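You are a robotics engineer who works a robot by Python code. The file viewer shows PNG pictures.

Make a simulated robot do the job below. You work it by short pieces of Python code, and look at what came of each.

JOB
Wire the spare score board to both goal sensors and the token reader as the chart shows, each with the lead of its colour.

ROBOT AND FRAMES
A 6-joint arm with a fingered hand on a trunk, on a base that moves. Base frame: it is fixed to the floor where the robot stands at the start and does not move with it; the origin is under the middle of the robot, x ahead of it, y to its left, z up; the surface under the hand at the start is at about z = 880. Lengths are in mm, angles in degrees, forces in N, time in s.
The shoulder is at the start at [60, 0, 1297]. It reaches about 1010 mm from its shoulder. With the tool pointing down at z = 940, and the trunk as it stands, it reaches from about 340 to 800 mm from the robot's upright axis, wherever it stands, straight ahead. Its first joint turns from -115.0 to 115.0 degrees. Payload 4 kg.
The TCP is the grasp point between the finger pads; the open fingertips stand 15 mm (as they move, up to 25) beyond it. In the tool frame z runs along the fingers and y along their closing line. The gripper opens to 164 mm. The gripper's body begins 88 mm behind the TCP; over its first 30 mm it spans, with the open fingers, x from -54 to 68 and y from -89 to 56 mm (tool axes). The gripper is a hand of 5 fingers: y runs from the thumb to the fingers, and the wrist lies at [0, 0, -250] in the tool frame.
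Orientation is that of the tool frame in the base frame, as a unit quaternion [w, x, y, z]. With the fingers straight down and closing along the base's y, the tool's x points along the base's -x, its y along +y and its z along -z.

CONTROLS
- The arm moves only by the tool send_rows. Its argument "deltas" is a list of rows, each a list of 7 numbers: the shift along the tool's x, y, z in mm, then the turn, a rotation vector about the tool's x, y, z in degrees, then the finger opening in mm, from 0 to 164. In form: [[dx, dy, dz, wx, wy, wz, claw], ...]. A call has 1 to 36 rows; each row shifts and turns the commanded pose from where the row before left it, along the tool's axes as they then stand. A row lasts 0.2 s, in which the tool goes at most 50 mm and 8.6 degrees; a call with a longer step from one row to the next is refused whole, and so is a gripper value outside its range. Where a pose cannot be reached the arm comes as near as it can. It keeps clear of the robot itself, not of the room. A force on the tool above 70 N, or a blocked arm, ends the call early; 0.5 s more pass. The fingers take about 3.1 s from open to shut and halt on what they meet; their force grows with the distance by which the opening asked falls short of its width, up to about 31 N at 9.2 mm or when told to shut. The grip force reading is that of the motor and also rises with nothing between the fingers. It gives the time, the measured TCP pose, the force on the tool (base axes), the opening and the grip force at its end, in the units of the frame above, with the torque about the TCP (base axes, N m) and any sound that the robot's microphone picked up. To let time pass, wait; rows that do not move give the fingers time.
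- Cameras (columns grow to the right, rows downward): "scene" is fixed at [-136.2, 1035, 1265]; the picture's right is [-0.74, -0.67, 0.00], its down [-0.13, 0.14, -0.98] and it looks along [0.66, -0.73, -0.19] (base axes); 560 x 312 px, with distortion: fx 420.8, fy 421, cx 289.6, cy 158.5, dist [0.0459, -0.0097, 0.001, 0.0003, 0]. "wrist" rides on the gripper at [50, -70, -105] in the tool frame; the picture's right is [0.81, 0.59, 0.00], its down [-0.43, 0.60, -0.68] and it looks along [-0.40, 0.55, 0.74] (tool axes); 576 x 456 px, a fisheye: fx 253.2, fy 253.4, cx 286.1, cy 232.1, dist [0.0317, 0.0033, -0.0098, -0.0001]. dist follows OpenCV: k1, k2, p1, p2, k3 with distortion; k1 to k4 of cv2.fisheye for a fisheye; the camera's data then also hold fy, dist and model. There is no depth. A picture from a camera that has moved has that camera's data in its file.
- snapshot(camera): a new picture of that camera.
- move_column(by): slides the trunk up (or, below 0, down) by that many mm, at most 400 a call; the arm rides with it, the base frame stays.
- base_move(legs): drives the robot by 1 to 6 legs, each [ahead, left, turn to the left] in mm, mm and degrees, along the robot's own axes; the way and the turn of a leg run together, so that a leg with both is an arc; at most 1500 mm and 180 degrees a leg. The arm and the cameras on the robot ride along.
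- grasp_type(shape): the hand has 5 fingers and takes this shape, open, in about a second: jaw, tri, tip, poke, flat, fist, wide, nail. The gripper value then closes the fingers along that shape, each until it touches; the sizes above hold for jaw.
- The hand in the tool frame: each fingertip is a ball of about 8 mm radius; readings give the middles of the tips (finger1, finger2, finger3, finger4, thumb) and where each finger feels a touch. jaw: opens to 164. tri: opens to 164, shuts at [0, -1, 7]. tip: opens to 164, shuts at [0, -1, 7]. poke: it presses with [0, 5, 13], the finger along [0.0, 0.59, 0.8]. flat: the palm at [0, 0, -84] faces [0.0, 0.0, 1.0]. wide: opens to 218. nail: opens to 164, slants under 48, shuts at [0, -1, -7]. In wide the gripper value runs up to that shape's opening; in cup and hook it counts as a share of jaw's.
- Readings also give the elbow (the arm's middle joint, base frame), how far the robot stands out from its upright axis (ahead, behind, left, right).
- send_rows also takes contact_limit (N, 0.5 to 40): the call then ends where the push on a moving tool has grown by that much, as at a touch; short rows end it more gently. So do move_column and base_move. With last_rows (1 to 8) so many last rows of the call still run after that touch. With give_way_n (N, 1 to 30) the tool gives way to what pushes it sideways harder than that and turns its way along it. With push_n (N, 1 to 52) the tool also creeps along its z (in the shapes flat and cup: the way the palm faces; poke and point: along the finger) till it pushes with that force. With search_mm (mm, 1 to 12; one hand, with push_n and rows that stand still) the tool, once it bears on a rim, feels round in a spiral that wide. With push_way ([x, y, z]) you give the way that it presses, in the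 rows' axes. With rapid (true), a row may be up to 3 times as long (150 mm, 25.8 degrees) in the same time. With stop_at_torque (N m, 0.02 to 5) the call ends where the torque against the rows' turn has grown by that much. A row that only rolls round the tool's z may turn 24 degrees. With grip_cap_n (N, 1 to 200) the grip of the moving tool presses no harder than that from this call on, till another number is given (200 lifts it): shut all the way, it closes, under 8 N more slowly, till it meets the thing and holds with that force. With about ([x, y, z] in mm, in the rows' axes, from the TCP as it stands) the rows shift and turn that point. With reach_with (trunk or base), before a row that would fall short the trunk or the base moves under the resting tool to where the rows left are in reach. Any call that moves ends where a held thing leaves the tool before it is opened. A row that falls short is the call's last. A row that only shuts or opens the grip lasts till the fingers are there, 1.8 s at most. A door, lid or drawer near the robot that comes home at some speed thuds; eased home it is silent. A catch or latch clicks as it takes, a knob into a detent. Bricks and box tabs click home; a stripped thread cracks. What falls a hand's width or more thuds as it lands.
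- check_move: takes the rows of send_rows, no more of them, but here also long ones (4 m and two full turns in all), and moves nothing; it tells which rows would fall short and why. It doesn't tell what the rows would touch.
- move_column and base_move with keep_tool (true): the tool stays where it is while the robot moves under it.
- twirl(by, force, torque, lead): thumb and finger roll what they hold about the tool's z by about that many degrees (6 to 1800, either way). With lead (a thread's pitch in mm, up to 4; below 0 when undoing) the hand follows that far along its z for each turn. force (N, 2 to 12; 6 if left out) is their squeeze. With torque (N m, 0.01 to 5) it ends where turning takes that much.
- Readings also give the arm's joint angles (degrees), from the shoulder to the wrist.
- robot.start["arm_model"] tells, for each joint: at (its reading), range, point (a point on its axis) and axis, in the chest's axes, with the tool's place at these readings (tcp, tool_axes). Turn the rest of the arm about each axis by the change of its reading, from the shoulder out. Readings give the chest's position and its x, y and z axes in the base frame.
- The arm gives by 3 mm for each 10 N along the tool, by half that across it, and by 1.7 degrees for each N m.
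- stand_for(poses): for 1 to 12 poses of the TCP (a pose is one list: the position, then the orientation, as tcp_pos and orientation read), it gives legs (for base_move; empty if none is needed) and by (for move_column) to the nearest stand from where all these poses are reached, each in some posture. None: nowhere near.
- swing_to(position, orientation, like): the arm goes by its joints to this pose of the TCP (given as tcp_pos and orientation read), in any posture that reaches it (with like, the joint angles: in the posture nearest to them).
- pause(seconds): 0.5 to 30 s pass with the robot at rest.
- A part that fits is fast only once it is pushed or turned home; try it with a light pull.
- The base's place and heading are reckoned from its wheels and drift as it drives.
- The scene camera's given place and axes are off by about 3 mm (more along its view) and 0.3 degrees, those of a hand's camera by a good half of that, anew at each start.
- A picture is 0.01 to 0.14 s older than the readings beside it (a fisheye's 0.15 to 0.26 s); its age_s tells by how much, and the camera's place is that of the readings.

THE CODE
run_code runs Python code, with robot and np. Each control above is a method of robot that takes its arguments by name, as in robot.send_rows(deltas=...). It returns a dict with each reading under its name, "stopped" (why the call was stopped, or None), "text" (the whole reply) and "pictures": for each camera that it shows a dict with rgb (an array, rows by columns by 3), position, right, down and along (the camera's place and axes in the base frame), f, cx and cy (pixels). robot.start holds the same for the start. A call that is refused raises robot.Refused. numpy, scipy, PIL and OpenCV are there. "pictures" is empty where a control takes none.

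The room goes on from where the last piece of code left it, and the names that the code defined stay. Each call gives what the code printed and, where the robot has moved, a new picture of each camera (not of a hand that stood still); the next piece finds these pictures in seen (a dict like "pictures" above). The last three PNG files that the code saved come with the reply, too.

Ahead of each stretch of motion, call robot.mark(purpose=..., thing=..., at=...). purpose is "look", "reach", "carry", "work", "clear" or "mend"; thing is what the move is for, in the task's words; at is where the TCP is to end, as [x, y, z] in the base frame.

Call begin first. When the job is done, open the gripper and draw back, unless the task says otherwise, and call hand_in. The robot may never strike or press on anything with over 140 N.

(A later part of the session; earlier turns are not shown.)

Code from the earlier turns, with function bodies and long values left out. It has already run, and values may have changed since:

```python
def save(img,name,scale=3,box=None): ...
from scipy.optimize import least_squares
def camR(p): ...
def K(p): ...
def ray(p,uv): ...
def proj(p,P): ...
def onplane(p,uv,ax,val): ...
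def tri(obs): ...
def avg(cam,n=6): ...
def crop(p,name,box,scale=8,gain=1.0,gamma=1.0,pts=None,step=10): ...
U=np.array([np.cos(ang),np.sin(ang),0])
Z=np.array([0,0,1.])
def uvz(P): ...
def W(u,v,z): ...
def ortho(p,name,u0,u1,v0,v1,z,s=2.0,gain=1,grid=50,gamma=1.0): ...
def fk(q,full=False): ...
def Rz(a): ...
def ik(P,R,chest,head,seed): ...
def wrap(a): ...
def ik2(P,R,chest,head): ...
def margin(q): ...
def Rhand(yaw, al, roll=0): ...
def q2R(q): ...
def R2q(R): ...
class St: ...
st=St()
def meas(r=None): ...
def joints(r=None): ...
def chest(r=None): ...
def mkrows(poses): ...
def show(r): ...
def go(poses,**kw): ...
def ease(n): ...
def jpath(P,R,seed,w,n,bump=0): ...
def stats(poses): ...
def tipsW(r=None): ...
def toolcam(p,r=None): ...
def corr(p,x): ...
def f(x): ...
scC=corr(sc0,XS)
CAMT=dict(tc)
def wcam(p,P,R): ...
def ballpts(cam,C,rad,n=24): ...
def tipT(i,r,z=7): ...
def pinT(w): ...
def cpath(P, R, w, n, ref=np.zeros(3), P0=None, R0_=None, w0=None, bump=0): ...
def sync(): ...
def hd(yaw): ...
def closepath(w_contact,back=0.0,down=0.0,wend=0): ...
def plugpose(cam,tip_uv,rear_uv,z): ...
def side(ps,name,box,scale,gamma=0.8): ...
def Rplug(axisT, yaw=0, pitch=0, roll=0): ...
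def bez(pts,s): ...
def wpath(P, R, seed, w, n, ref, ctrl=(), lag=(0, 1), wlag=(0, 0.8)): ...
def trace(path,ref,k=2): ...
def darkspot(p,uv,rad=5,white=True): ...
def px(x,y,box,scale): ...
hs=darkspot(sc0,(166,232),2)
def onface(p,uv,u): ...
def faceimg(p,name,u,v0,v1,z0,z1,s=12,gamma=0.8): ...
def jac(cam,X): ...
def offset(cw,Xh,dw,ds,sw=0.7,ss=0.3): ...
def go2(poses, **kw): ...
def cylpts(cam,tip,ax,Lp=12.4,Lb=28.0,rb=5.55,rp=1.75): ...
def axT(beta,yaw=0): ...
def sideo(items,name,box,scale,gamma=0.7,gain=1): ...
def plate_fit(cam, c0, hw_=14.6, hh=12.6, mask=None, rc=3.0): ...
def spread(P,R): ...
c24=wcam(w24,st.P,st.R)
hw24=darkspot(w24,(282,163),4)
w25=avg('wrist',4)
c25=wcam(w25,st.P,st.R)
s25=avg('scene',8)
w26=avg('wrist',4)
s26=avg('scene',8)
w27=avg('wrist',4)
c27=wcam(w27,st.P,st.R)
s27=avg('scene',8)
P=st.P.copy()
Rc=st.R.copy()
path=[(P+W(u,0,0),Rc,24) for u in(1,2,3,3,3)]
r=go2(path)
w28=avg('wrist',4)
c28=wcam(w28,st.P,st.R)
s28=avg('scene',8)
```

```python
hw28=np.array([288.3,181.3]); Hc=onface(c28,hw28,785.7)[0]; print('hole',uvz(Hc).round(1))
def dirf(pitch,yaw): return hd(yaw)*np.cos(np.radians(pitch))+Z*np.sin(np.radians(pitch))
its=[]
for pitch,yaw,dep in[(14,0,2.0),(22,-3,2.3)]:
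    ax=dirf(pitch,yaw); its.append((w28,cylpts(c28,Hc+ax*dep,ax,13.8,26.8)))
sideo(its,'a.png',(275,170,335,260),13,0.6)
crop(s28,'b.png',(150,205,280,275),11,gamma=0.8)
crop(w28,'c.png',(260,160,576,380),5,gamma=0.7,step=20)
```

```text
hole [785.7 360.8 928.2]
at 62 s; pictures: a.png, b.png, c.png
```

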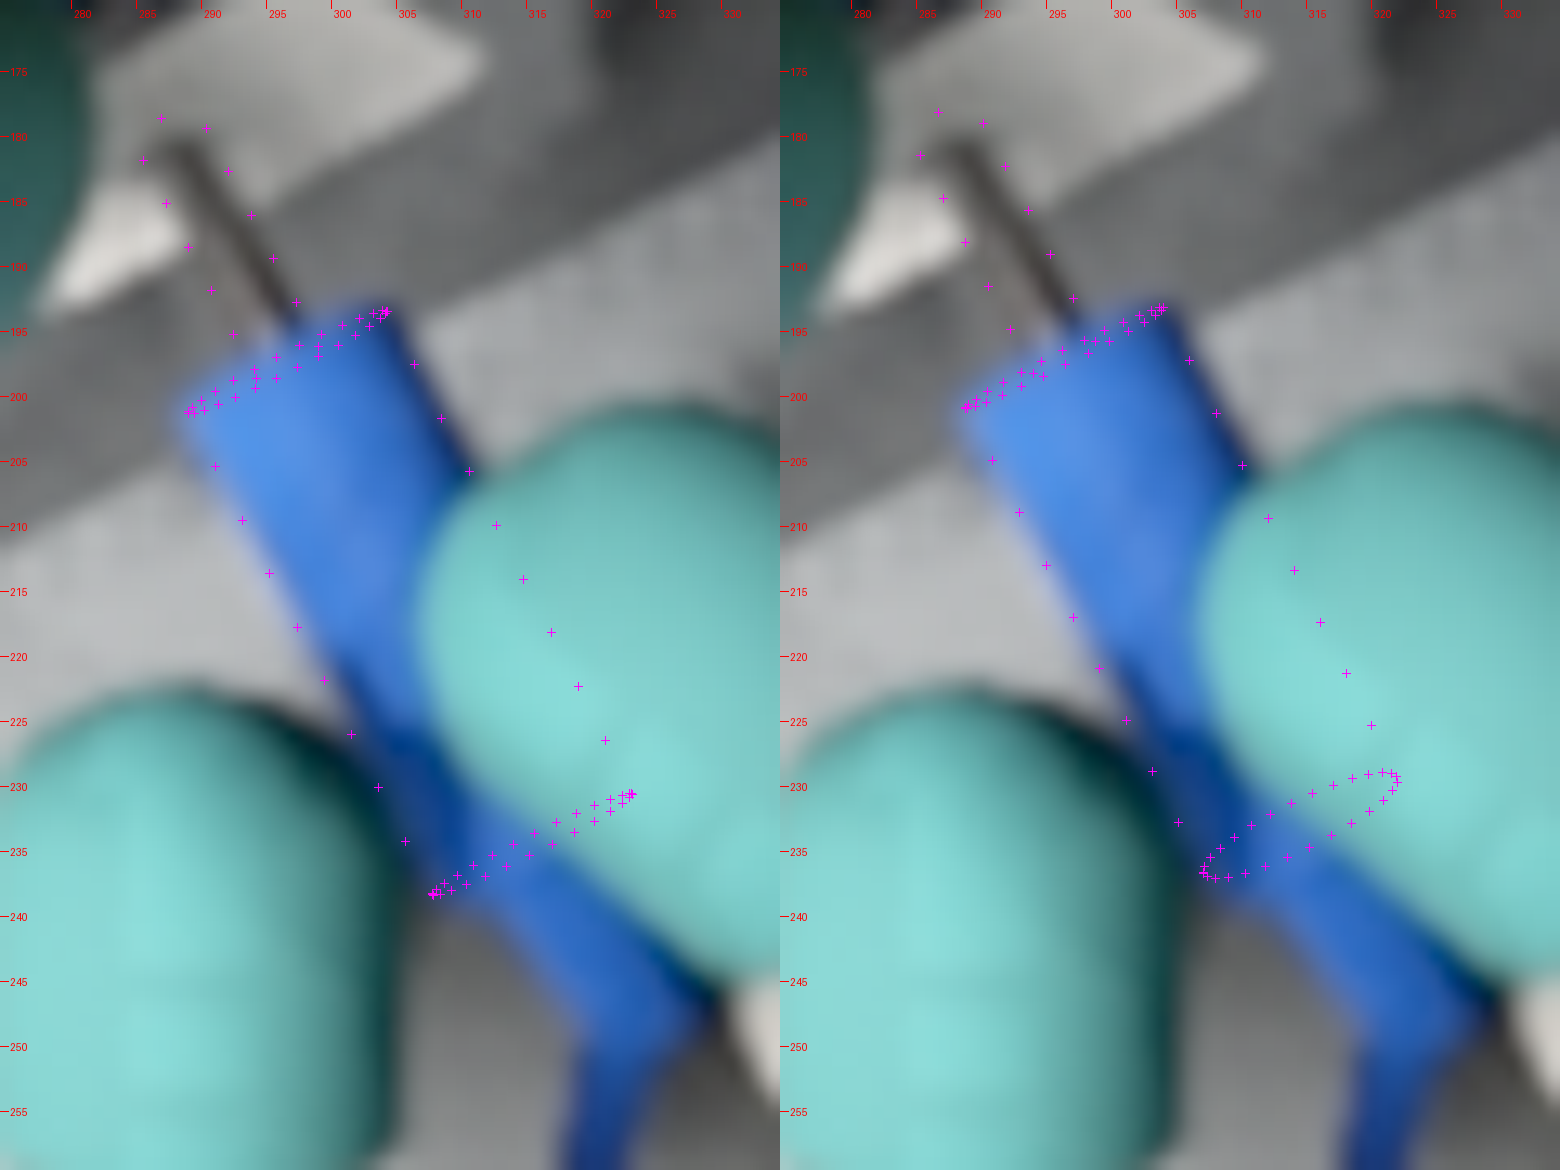

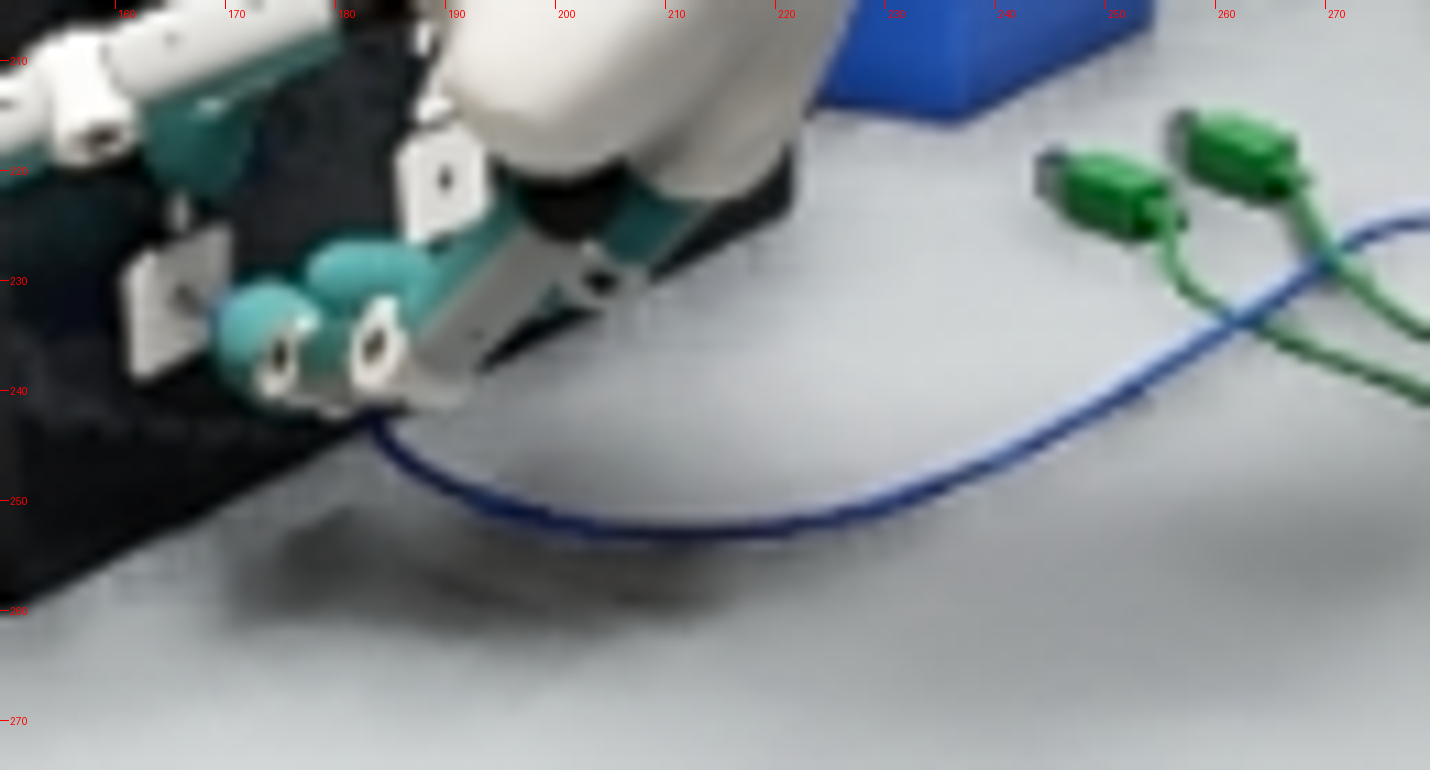

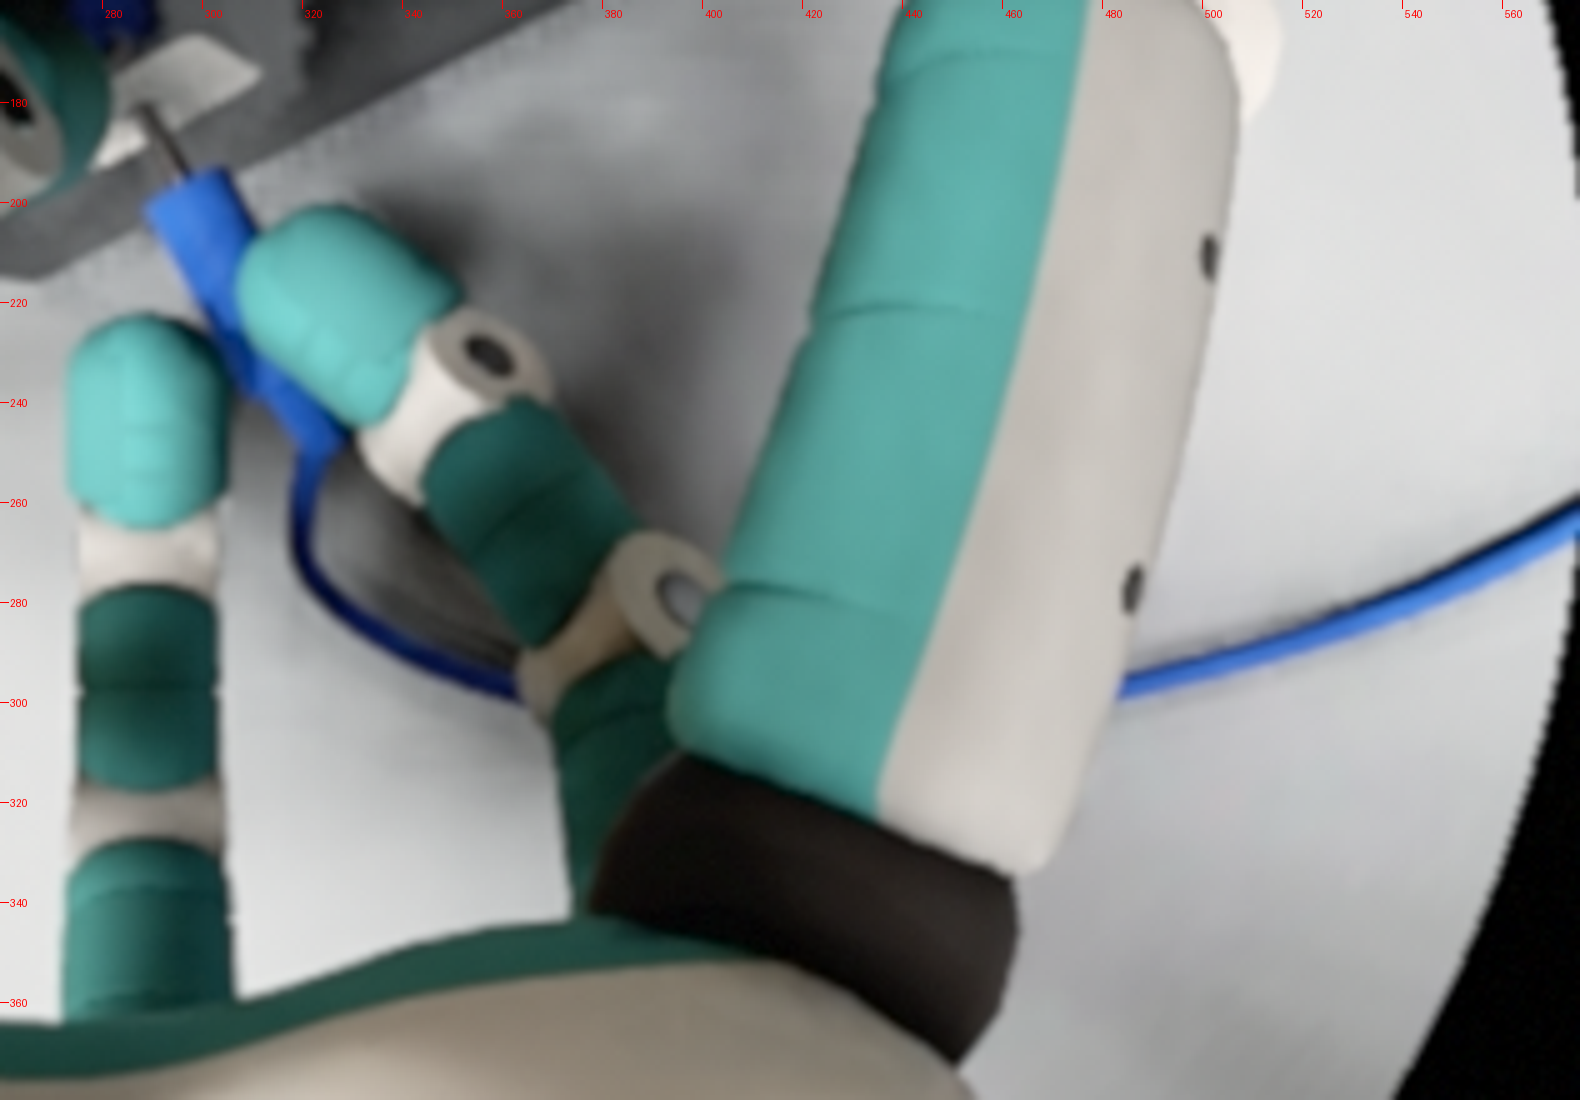

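```python
from scipy.interpolate import interp1d
poly=np.array([(182.5,241),(183.5,243),(187,247),(194,250.5),(202,252.5),(212,253.2),(222,252),(232,249.5),(242,245.5),(252,240),(262,233.5)])
pl=interp1d(np.arange(len(poly)),poly,axis=0)(np.linspace(0,len(poly)-1,400))
dsc=hs-proj(scC,Hc)[0]; print(dsc)
for uv in[(321,256),(319.8,265),(322,277),(335,288),(360,298),(490,296),(530,282)]:
    d=ray(c28,uv)[0]; X=c28['position']+np.arange(120,260,0.5)[:,None]*d
    q=proj(scC,X)+dsc; D=np.linalg.norm(q[:,None]-pl[None],axis=2).min(1); k=D.argmin(); print(uv,uvz(X[k]).round(0),D[k].round(1))
def finger(i,r):
    # joint centres of a finger (base, middle knuckle, end knuckle, tip) for tip radius r
    def f(x):
        a=np.radians([x[0],x[0]-x[1],x[0]-1.7*x[1]]); L=np.array([58,33.7,19.8])
        return [41.5+(L*np.sin(a)).sum()-r,-91+(L*np.cos(a)).sum()-6.8]
    x=least_squares(f,[15,40]).x; a=np.radians([x[0],x[0]-x[1],x[0]-1.7*x[1]]); L=np.array([58,33.7,19.8])
    rr=41.5+np.r_[0,np.cumsum(L*np.sin(a))]; zz=-91+np.r_[0,np.cumsum(L*np.cos(a))]
    return np.array([tipT(i,a_,b_) for a_,b_ in zip(rr,zz)])
print('now f2',uvz(st.P+finger(1,20)@st.R.T).round(0).tolist())
ax=dirf(13,0.5); print('plug front,rear,tail',[uvz(Hc+ax*(2-s)).round(0).tolist() for s in(13.8,40.6,50)])
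for al in(25,30,35):
    R=Rhand(0,al); Cc=Hc-ax*28; P=Cc-R@np.array([0,0,7.])
    print(al,'f2',uvz(P+finger(1,28)@R.T).round(0).tolist(),'thumb',uvz(P+R@tipT(4,28)).round(0),spread(P,R))
```

```text
[0.82339573 0.43270865]
(321, 256) [734. 365. 913.] 0.0
(319.8, 265) [729. 368. 913.] 0.1
(322, 277) [721. 371. 910.] 0.1
(335, 288) [711. 367. 904.] 0.1
(360, 298) [697. 355. 895.] 0.1
(490, 296) [659. 266. 882.] 0.1
(530, 282) [654. 232. 881.] 0.2
now f2 [[667.0, 334.0, 984.0], [705.0, 329.0, 941.0], [736.0, 339.0, 932.0], [753.0, 349.0, 935.0]]
plug front,rear,tail [[774.0, 361.0, 926.0], [748.0, 360.0, 920.0], [739.0, 360.0, 917.0]]
25 f2 [[655.0, 336.0, 933.0], [700.0, 326.0, 897.0], [733.0, 335.0, 895.0], [749.0, 344.0, 901.0]] thumb [770. 361. 947.] (array([758., 247., 963.]), array([758., 474., 963.]))
30 f2 [[657.0, 336.0, 942.0], [698.0, 326.0, 902.0], [730.0, 335.0, 897.0], [747.0, 344.0, 902.0]] thumb [772. 361. 946.] (array([761., 247., 963.]), array([761., 474., 963.]))
35 f2 [[659.0, 336.0, 951.0], [697.0, 326.0, 908.0], [728.0, 335.0, 900.0], [745.0, 344.0, 903.0]] thumb [774. 361. 945.] (array([765., 247., 962.]), array([765., 474., 962.]))
at 62 s; pictures: none, as the robot has not moved
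```

```python
tw=st.P+np.array([tipT(4,20),tipT(2,20),tipT(1,20)])@st.R.T
pts=np.vstack([ballpts(scC,t,9.5,16) for t in tw]+[proj(scC,Hc)])
crop(s28,'a.png',(155,208,195,246),28,gamma=0.6,pts=pts,step=5)
P27=st.P-3*U; t27=onplane(CAMT,(282.9,173.6),0,0)[0]
for x in(0,1,2): 
    t=onplane(CAMT,(284.6,177),0,x)[0]; print(x,t.round(1),uvz(P27+st.R@t).round(1))
print('pinch',uvz(P27+st.R@np.array([0,18.6,9])).round(1))
for c,uv in[(c24,hw24),(c25,(284.6,171)),(c27,(284.6,177)),(c28,hw28)]: print(uvz(onface(c,uv,785.7)[0]).round(1))
for c,uv in[(c24,(388.5,101.5)),(c25,(396,109.3)),(c27,(397.5,114.5)),(c28,(402.5,119.5))]:
    q=darkspot(c,uv,4); print(uvz(onface(c,q,785.7)[0]).round(1))
```

```text
0 [-0.  -3.2 38.8] [786.3 361.7 929.1]
1 [ 1.  -4.6 35.9] [785.  360.7 931.9]
2 [ 2.  -5.9 33.1] [783.7 359.7 934.8]
pinch [749.4 360.8 931.5]
[785.7 361.  930.8]
[785.7 361.  930.3]
[785.7 361.3 930.4]
[785.7 360.8 928.2]
[785.7 280.3 929.6]
[785.7 280.1 928.7]
[785.7 280.7 928.7]
[785.7 279.6 927.2]
at 62 s; pictures: a.png
```

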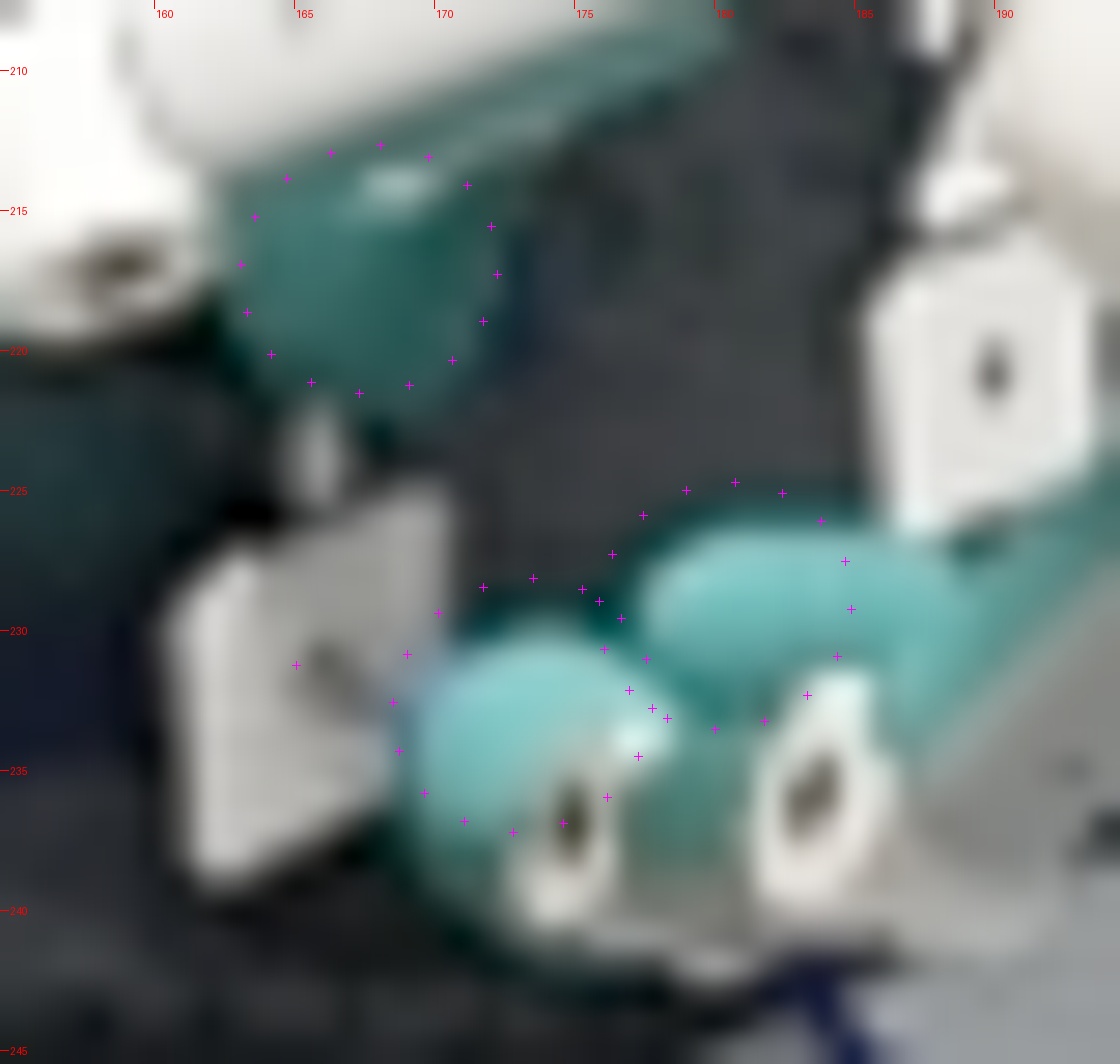

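```python
H1=W(785.2,360.7,930.0)
def pose_pin(u,v,z,al,w,yaw=0):
    R=Rhand(yaw,al); return (W(u,v,z)-R@pinT(w),R,w)
path=[pose_pin(751.5,360.7,935.8,38,30,1.2),pose_pin(749,360.6,935.5,34,36,0.8),pose_pin(747,360.5,932.5,30,42,0.4),pose_pin(746.5,360.5,925,28,42),pose_pin(746.5,360.5,916,26,42),pose_pin(746.6,360.5,908,24.5,42),pose_pin(746.8,360.5,904,24,42)]
stats(path)
for p,rr,w in path: print('thumb',uvz(p+rr@tipT(4,w/2+8)).round(0),spread(p,rr))
print(robot.check_move(deltas=mkrows(path))['text'][:50])
robot.mark(purpose='reach',thing='blue lead, first plug, hanging in socket 1',at=path[-1][0].tolist())
r=go2(path)
w29=avg('wrist',4); c29=wcam(w29,st.P,st.R); s29=avg('scene',8)
ax=dirf(13,0.5)
sideo([(w29,None),(w29,cylpts(c29,H1+ax*2,ax,13.8,26.8))],'a.png',(245,140,345,265),8,0.6)
crop(s29,'b.png',(150,205,220,265),18,gamma=0.7)
```

```text
n 7 max step 8.9 4.0
thumb [777. 361. 969.] (array([774., 248., 991.]), array([769., 474., 991.]))
thumb [775. 361. 974.] (array([768., 248., 993.]), array([765., 474., 993.]))
thumb [773. 361. 978.] (array([762., 247., 994.]), array([761., 474., 994.]))
thumb [771. 361. 971.] (array([759., 247., 987.]), array([759., 474., 987.]))
thumb [769. 360. 963.] (array([757., 247., 978.]), array([757., 474., 978.]))
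thumb [768. 360. 956.] (array([755., 247., 970.]), array([755., 474., 970.]))
thumb [768. 360. 952.] (array([755., 247., 966.]), array([755., 474., 966.]))
every row is in reach
fingertips at the last pose,
t 64.2 stopped None | tcp uvz [751.3 359.3 928.9] err [ 1.4 -1.2  0.6] [0.  0.1 0. ]
  F uvz [0.2 0.1 0. ] T [-0.01, 0.0, -0.04] w 40.4 ff 0.1 q [-54.6  74.1  74.3  55.3 -44.  152.2] chest z 1296.1
  tips [[112.8, -35.5, -10.7], [17.1, 23.4, 5.9], [-17.0, 22.3, 7.5], [-113.1, -37.0, -10.5], [0.3, -29.8, 7.0]]
   joints allow a turn about the tool's z of : [20.0, -320.0]
at 64 s; pictures: scene, wrist, a.png, b.png
```

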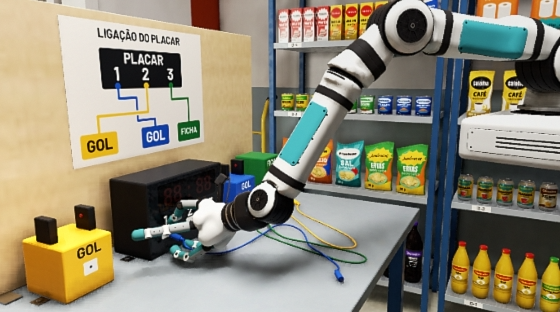

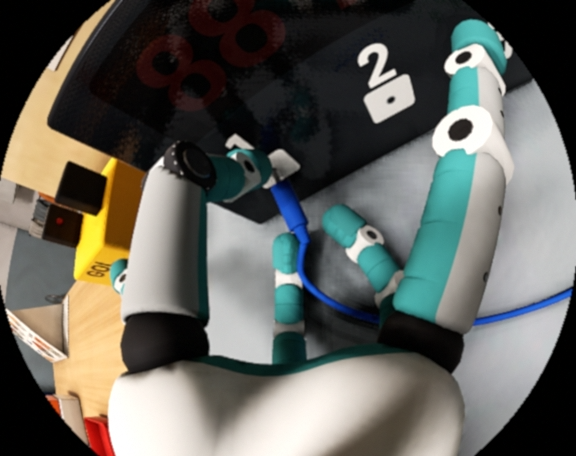

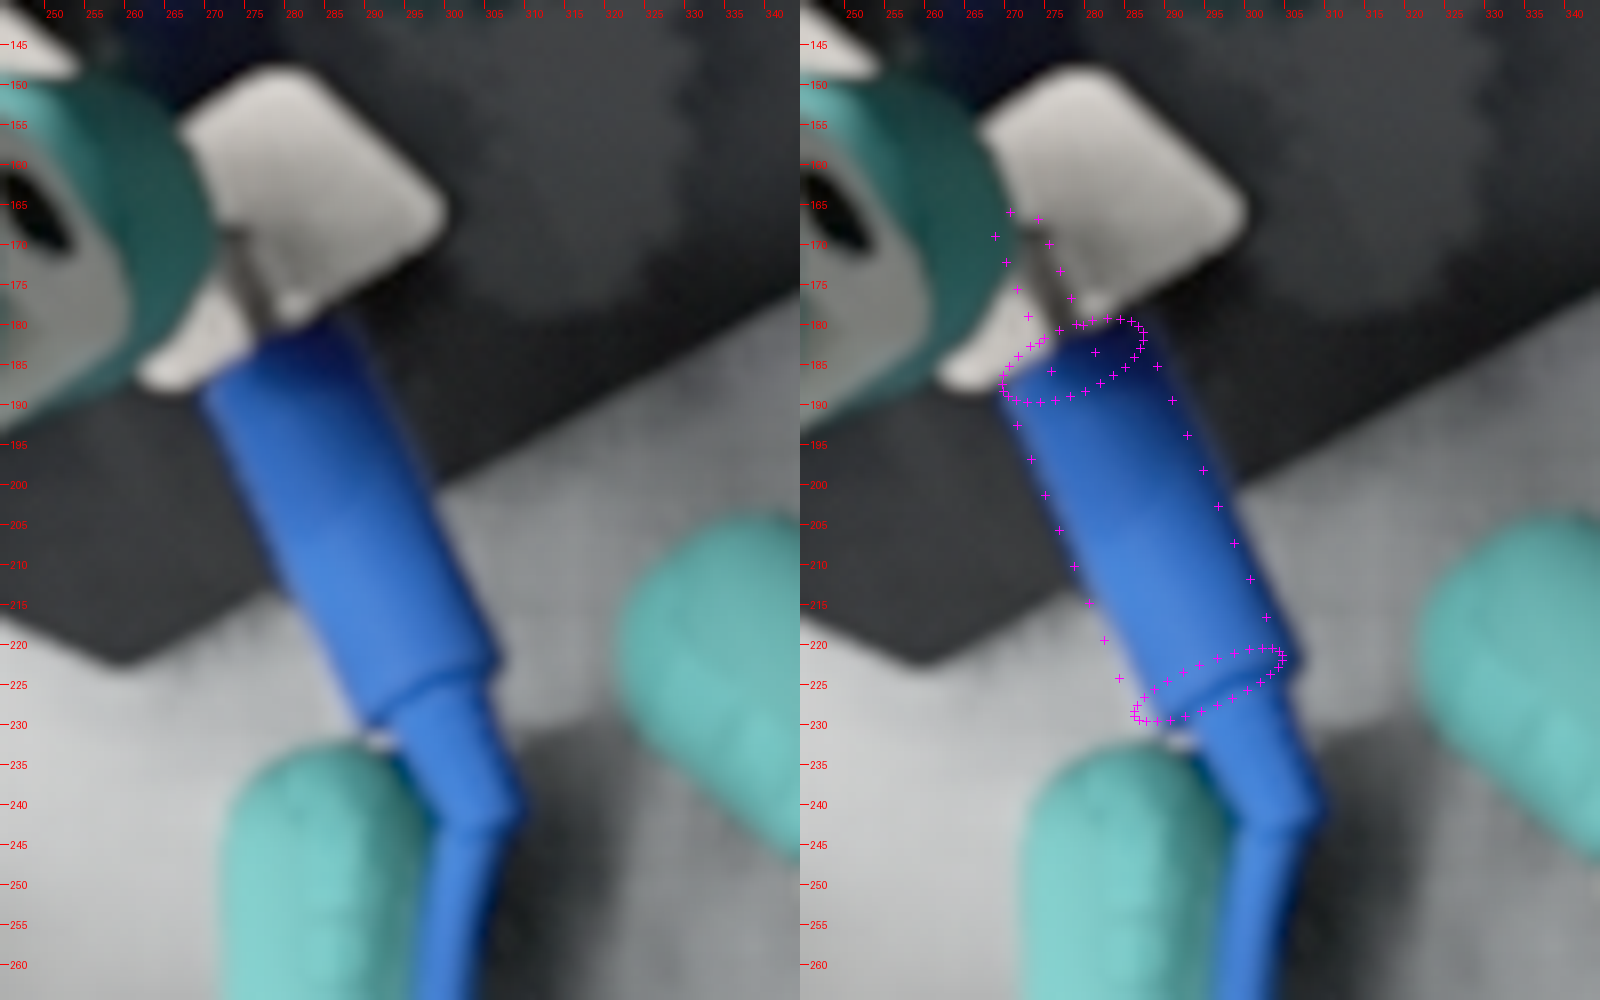

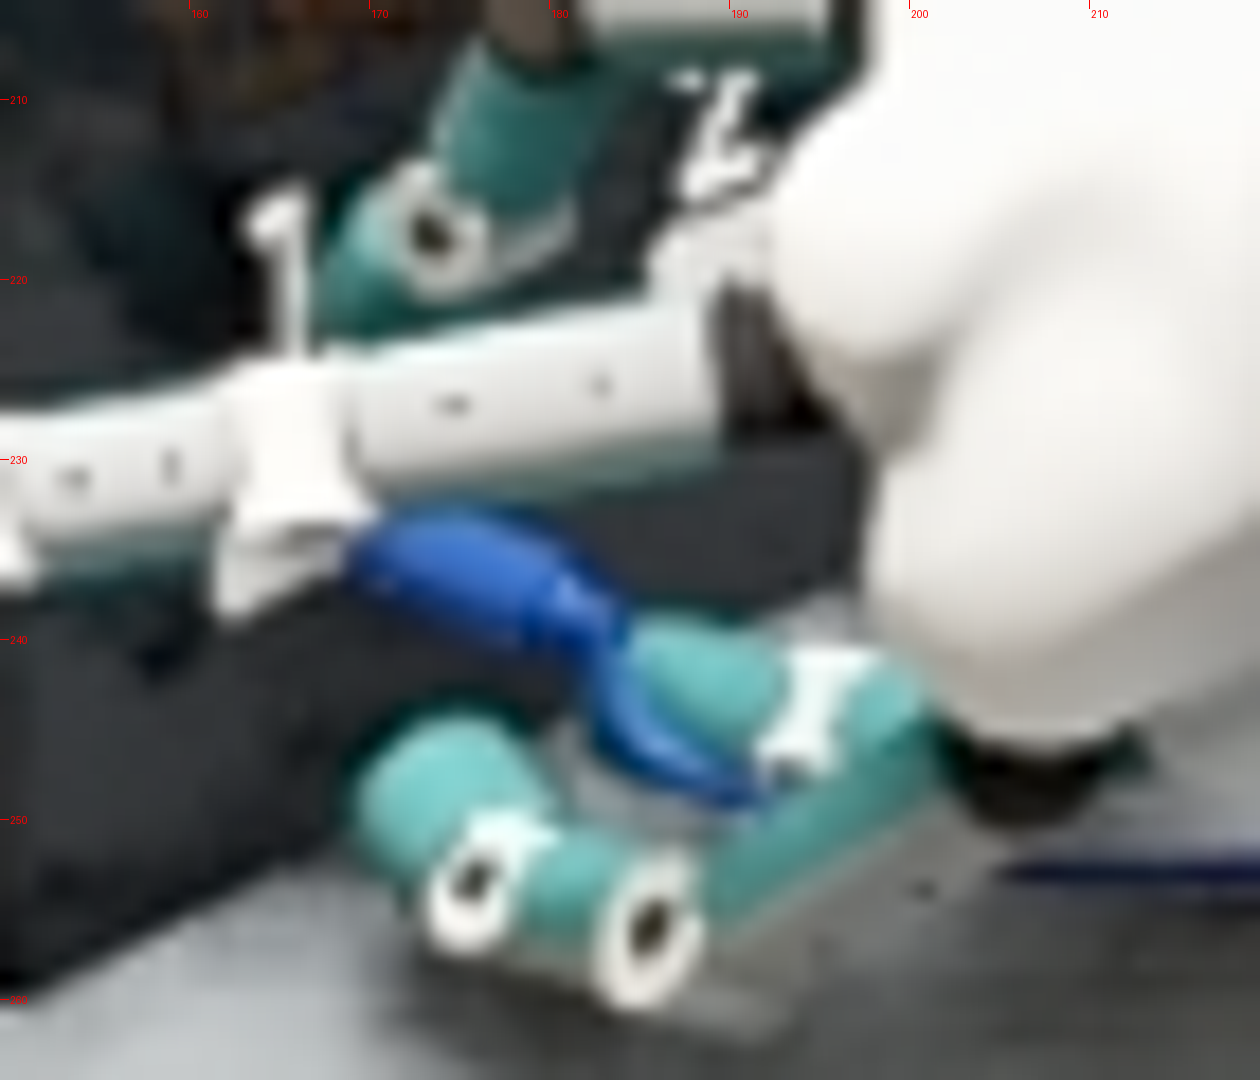

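```python
P=st.P.copy(); Rc=st.R.copy()
path=[(P+W(0,-0.6,0),Rc,34),(P+W(0,-0.8,0),Rc,26),(P+W(0,-0.8,0.5),Rc,19),(P+W(-0.2,-0.5,2.4),Rc,16),(P+W(-0.4,-0.2,4.2),Rc,12),(P+W(-0.4,-0.2,4.2),Rc,0)]
r=go2(path,grip_cap_n=200)
w30=avg('wrist',4); c30=wcam(w30,st.P,st.R); s30=avg('scene',8)
sideo([(w29,None),(w30,None)],'a.png',(245,140,345,265),8,0.6)
crop(s30,'b.png',(150,205,220,265),18,gamma=0.7)
```

```text
t 67.0 stopped None | tcp uvz [751.1 359.5 931.6] err [ 1.5 -0.8 -0.9] [0.  0.1 0. ]
  F uvz [-0.4 -0.2  0.4] T [0.02, -0.02, 0.03] w 25.8 ff 31.3 q [-54.6  73.5  75.   55.3 -43.9 152.2] chest z 1296.1
  tips [[94.9, -31.4, 3.3], [8.1, 9.1, 1.8], [-7.4, 9.3, 2.5], [-93.0, -30.4, 3.7], [-0.6, -11.4, 1.2]]
   touch : [None, [4.4, 6.4, 0.3], [-3.2, 5.2, 0.6], None, [-0.1, -6.6, 3.0]]
   joints allow a turn about the tool's z of : [20.0, -320.0]
at 67 s; pictures: scene, wrist, a.png, b.png
```

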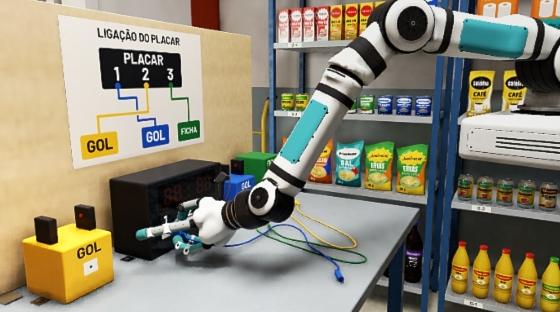

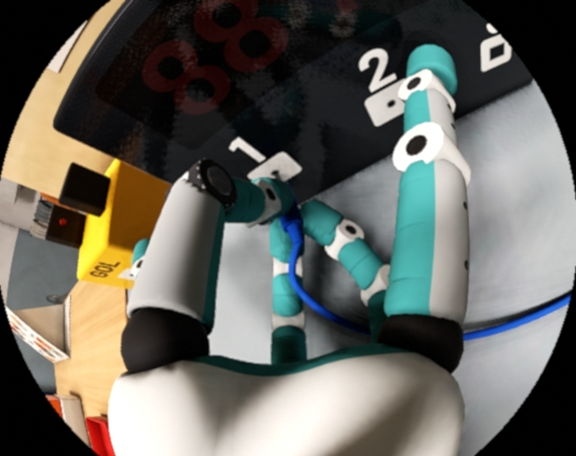

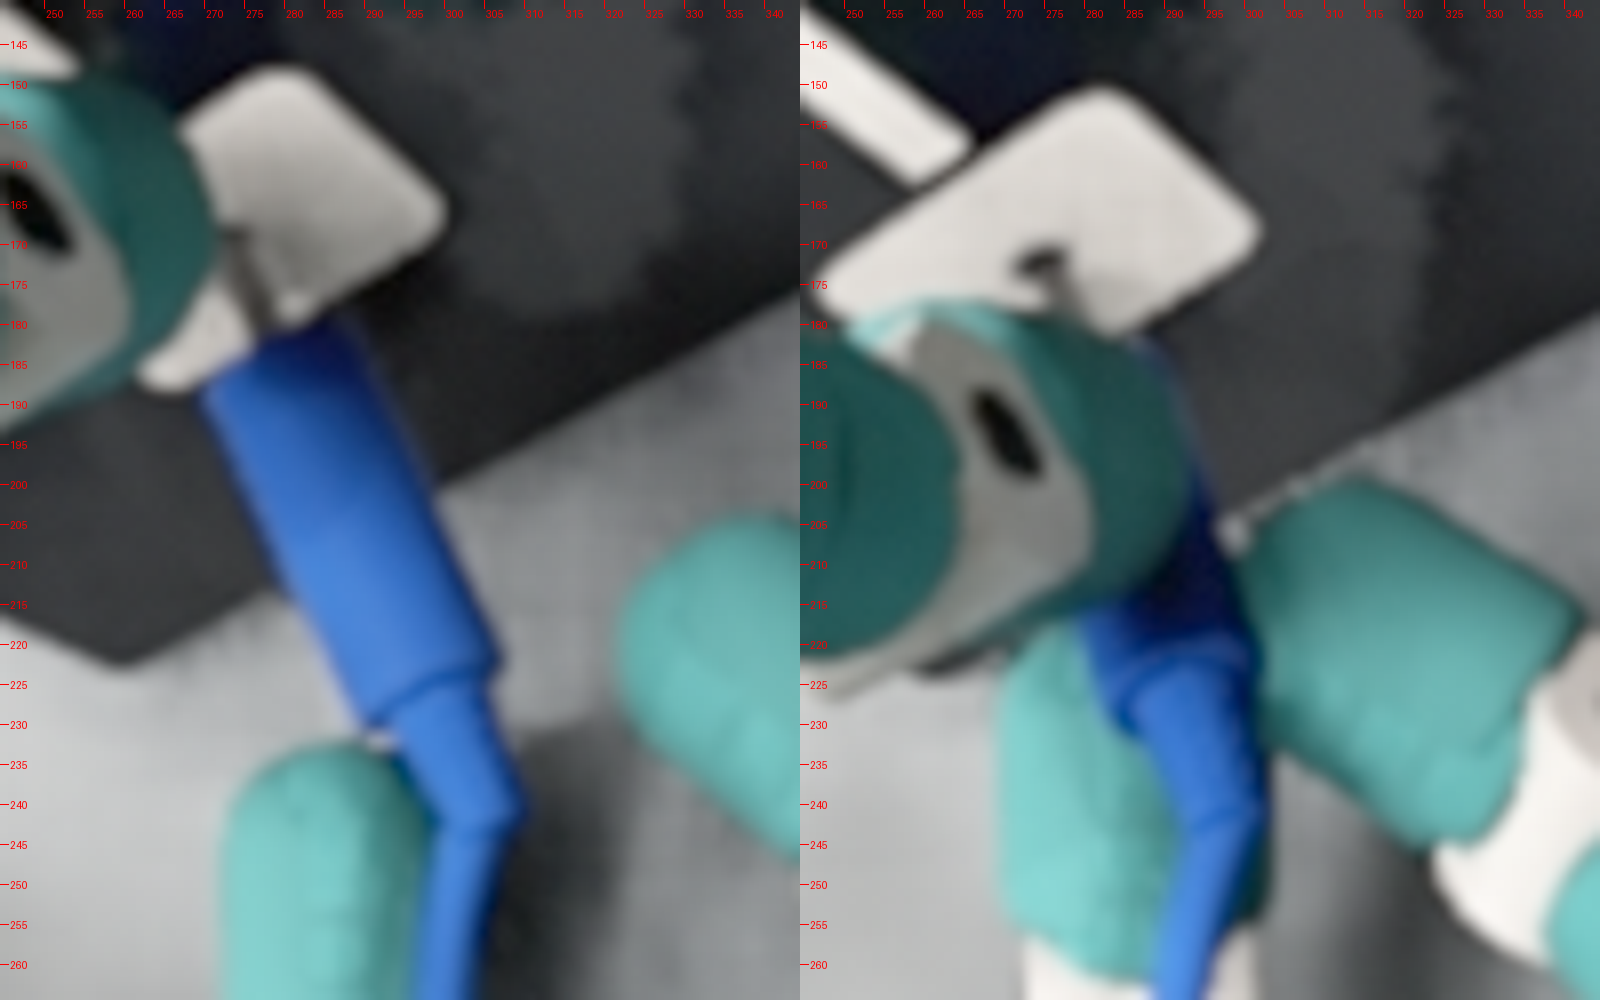

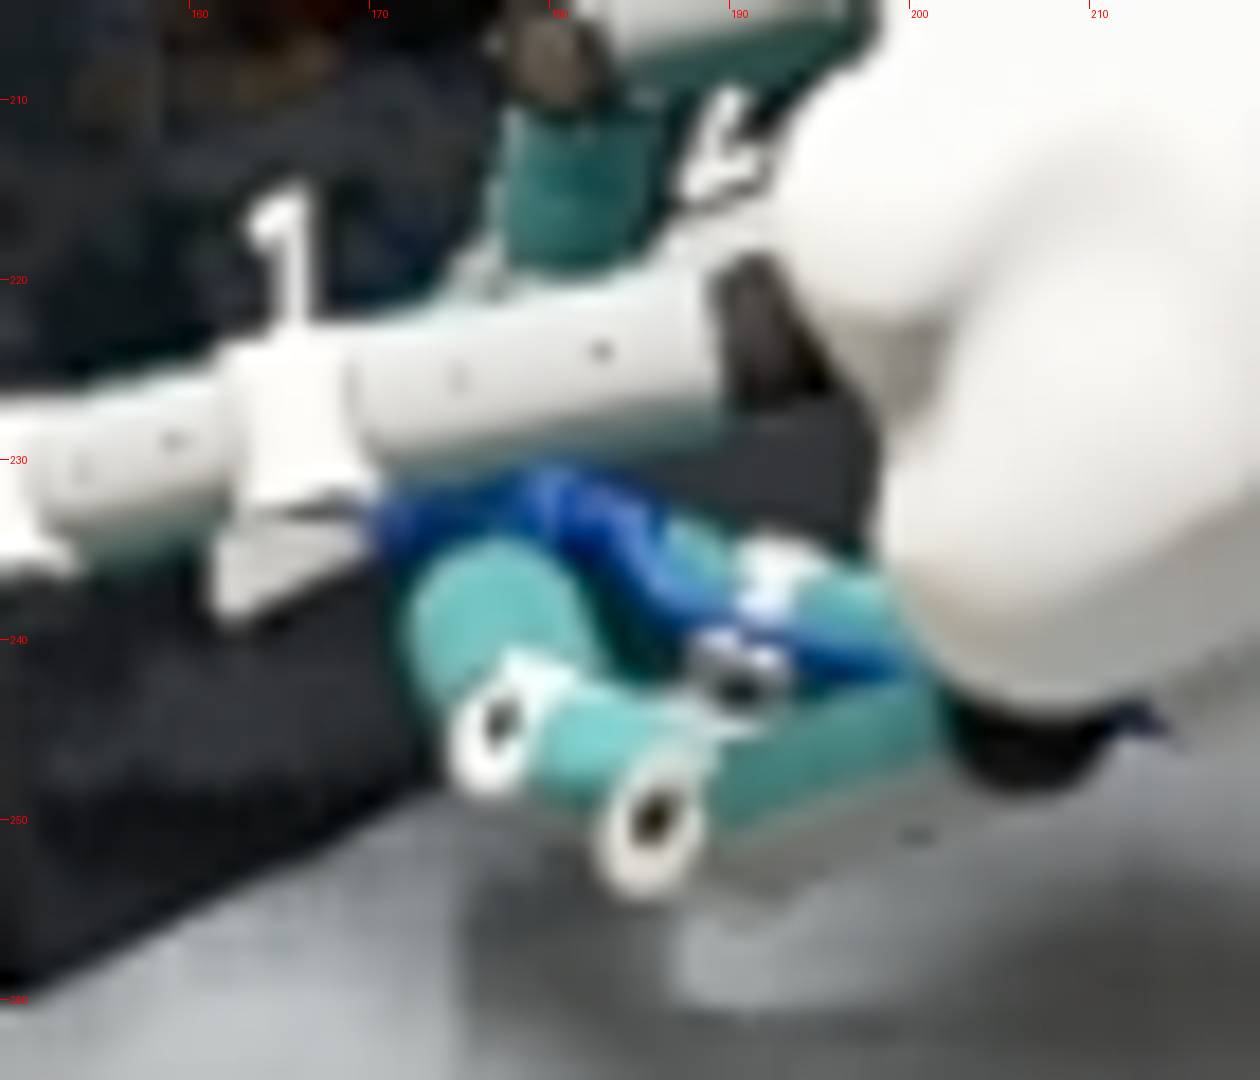

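```python
hw30=np.array([274.3,172.3]); print(uvz(onface(c30,hw30,785.2)[0]).round(1), uvz(onface(c30,darkspot(w30,(392,104),4),785.2)[0]).round(1))
def fitplug(tip_uv,rear_uv,C,L=40.6,cam=CAMT,sc=0.5):
    def f(x):
        ax=axT(x[3],x[4]); t=x[:3]; d=C-t; d=d-ax*(d@ax)
        return np.r_[(proj(cam,t)[0]-tip_uv)/0.4,(proj(cam,t-ax*L)[0]-rear_uv)/0.4,d/sc]
    s=least_squares(f,[0,-5,35,20,0]); print('tip',s.x[:3].round(1),'beta,yaw',s.x[3:].round(1),'cost',round(s.cost,1),'sd',np.sqrt(np.diag(np.linalg.inv(s.jac.T@s.jac))).round(1)); return s.x[:3],axT(*s.x[3:])
tp,axp=fitplug(np.array([276.3,173.8]),np.array([292.2,225.6]),np.array([0.5,0.3,1.2]))
print(uvz(st.P+st.R@tp).round(1),uvz(st.R@axp).round(3))
sideo([(w30,None),(w30,cylpts(CAMT,tp,axp,13.8,26.8))],'a.png',(260,160,315,250),15,0.6)
crop(s30,'b.png',(155,220,195,245),30,gamma=0.6,pts=cylpts(scC,st.P+st.R@tp,st.R@axp,13.8,26.8)+[0.3,1.0],step=5)
```

```text
[785.2 361.6 929.9] [785.2 280.8 929.3]
tip [ -1.  -10.6  33.6] beta,yaw [18.7 -2.9] cost 0.2 sd [0.3 0.4 0.5 0.7 0.5]
[784.5 361.3 928.5] [ 0.994  0.051 -0.092]
at 67 s; pictures: a.png, b.png
```

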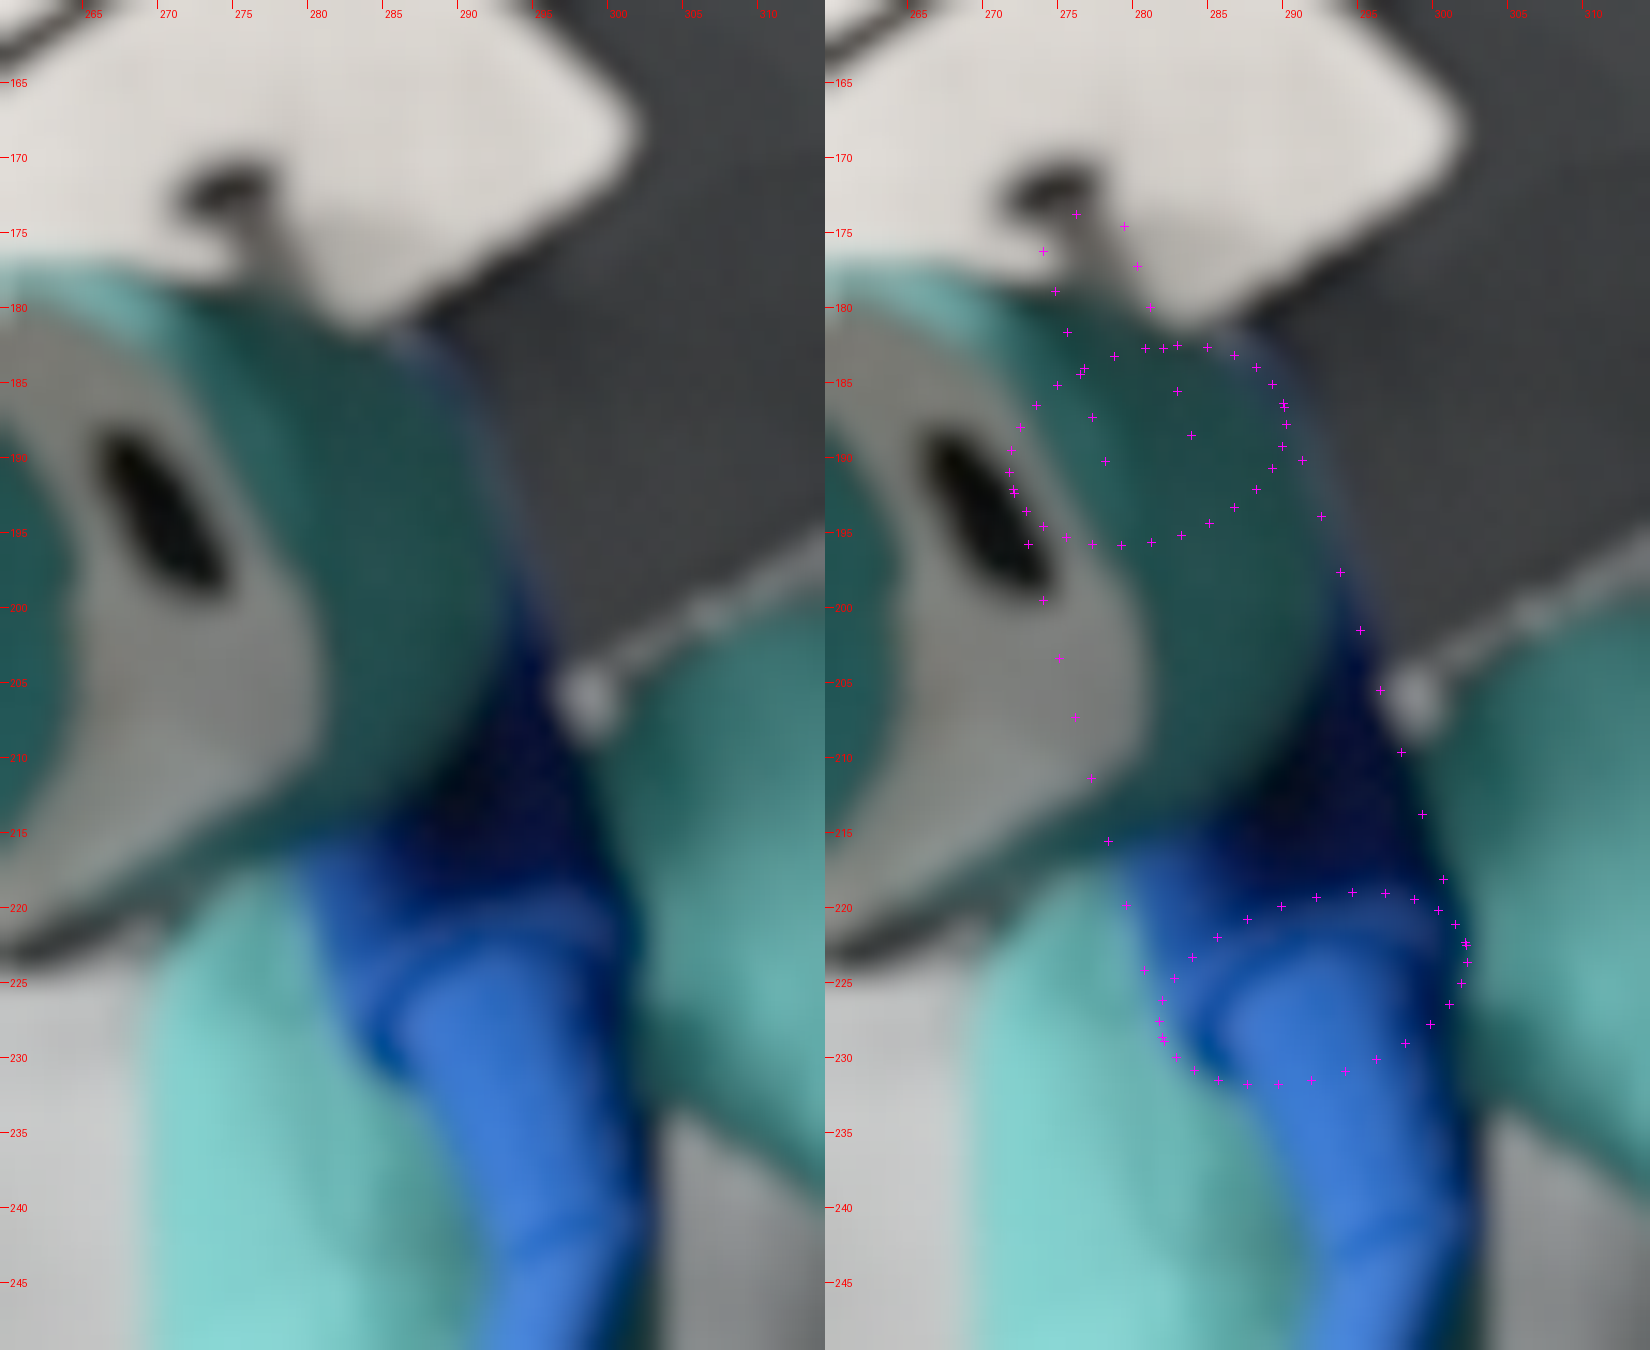

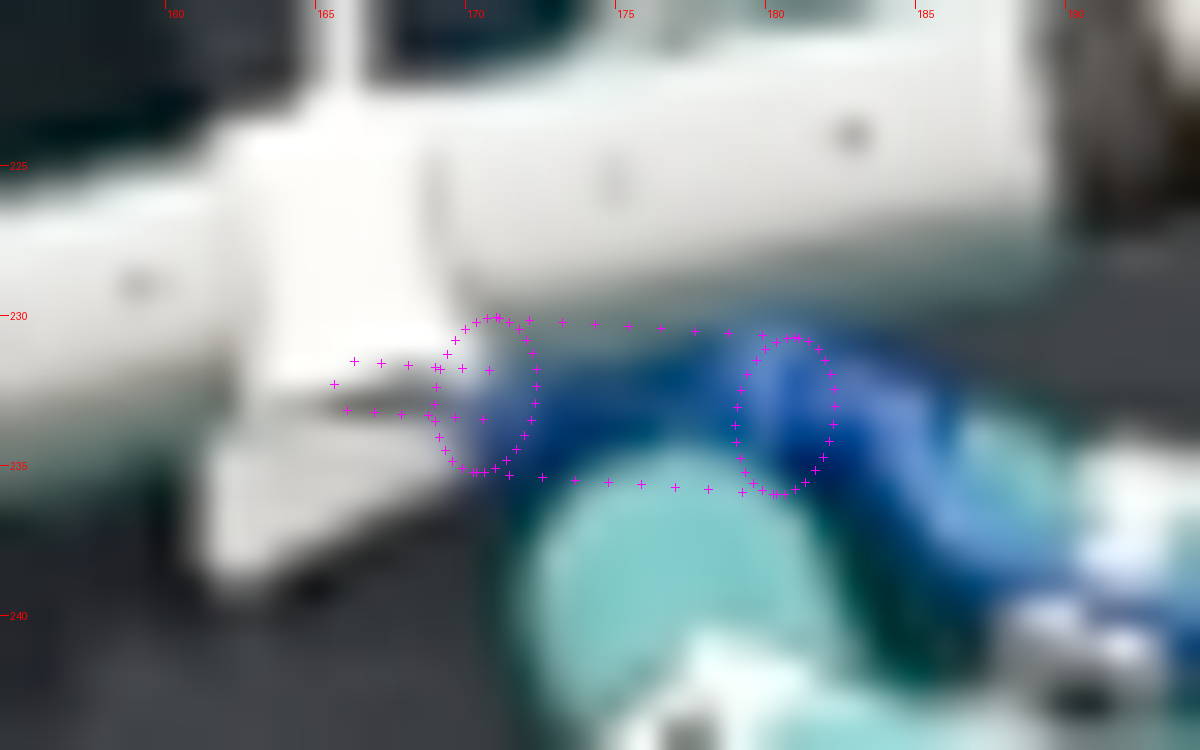

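```python
T=st.P+st.R@tp
Rn=Rhand(-0.5,17.5); Tn=T+W(0,0.1,1.2)
path=cpath(Tn-Rn@tp,Rn,0,3,ref=tp)
path+=[(Tn+U*u-Rn@tp,Rn,0) for u in(1.2,2.5)]
stats(path); print(robot.check_move(deltas=mkrows(path))['text'][:50])
robot.mark(purpose='work',thing='blue lead, first plug, into socket 1',at=path[-1][0].tolist())
r=go2(path)
w31=avg('wrist',4); c31=wcam(w31,st.P,st.R); s31=avg('scene',6)
sideo([(w30,None),(w31,None)],'a.png',(255,150,315,250),13,0.6)
crop(s31,'b.png',(150,205,220,265),18,gamma=0.7)
```

```text
n 5 max step 1.3 2.9
every row is in reach
fingertips at the last pose,
t 68.3 stopped None | tcp uvz [750.6 359.7 928.1] err [-1.2 -1.  -1.6] [-0.2  0.1  0.2]
  F uvz [-4.6 -0.5  0.2] T [0.02, 0.02, 0.01] w 25.8 ff 30.7 q [-55.3  77.4  72.7  51.7 -51.2 155.7] chest z 1297.7
  tips [[94.9, -31.4, 3.3], [8.1, 9.1, 1.8], [-7.4, 9.3, 2.5], [-89.3, -28.7, 5.0], [-0.6, -11.4, 1.2]]
   touch : [None, [4.4, 6.0, -0.6], [-4.2, 4.4, 0.9], None, [0.0, -6.2, 2.6]]
   joints allow a turn about the tool's z of : [10.0, -320.0]
at 68 s; pictures: scene, wrist, a.png, b.png
```

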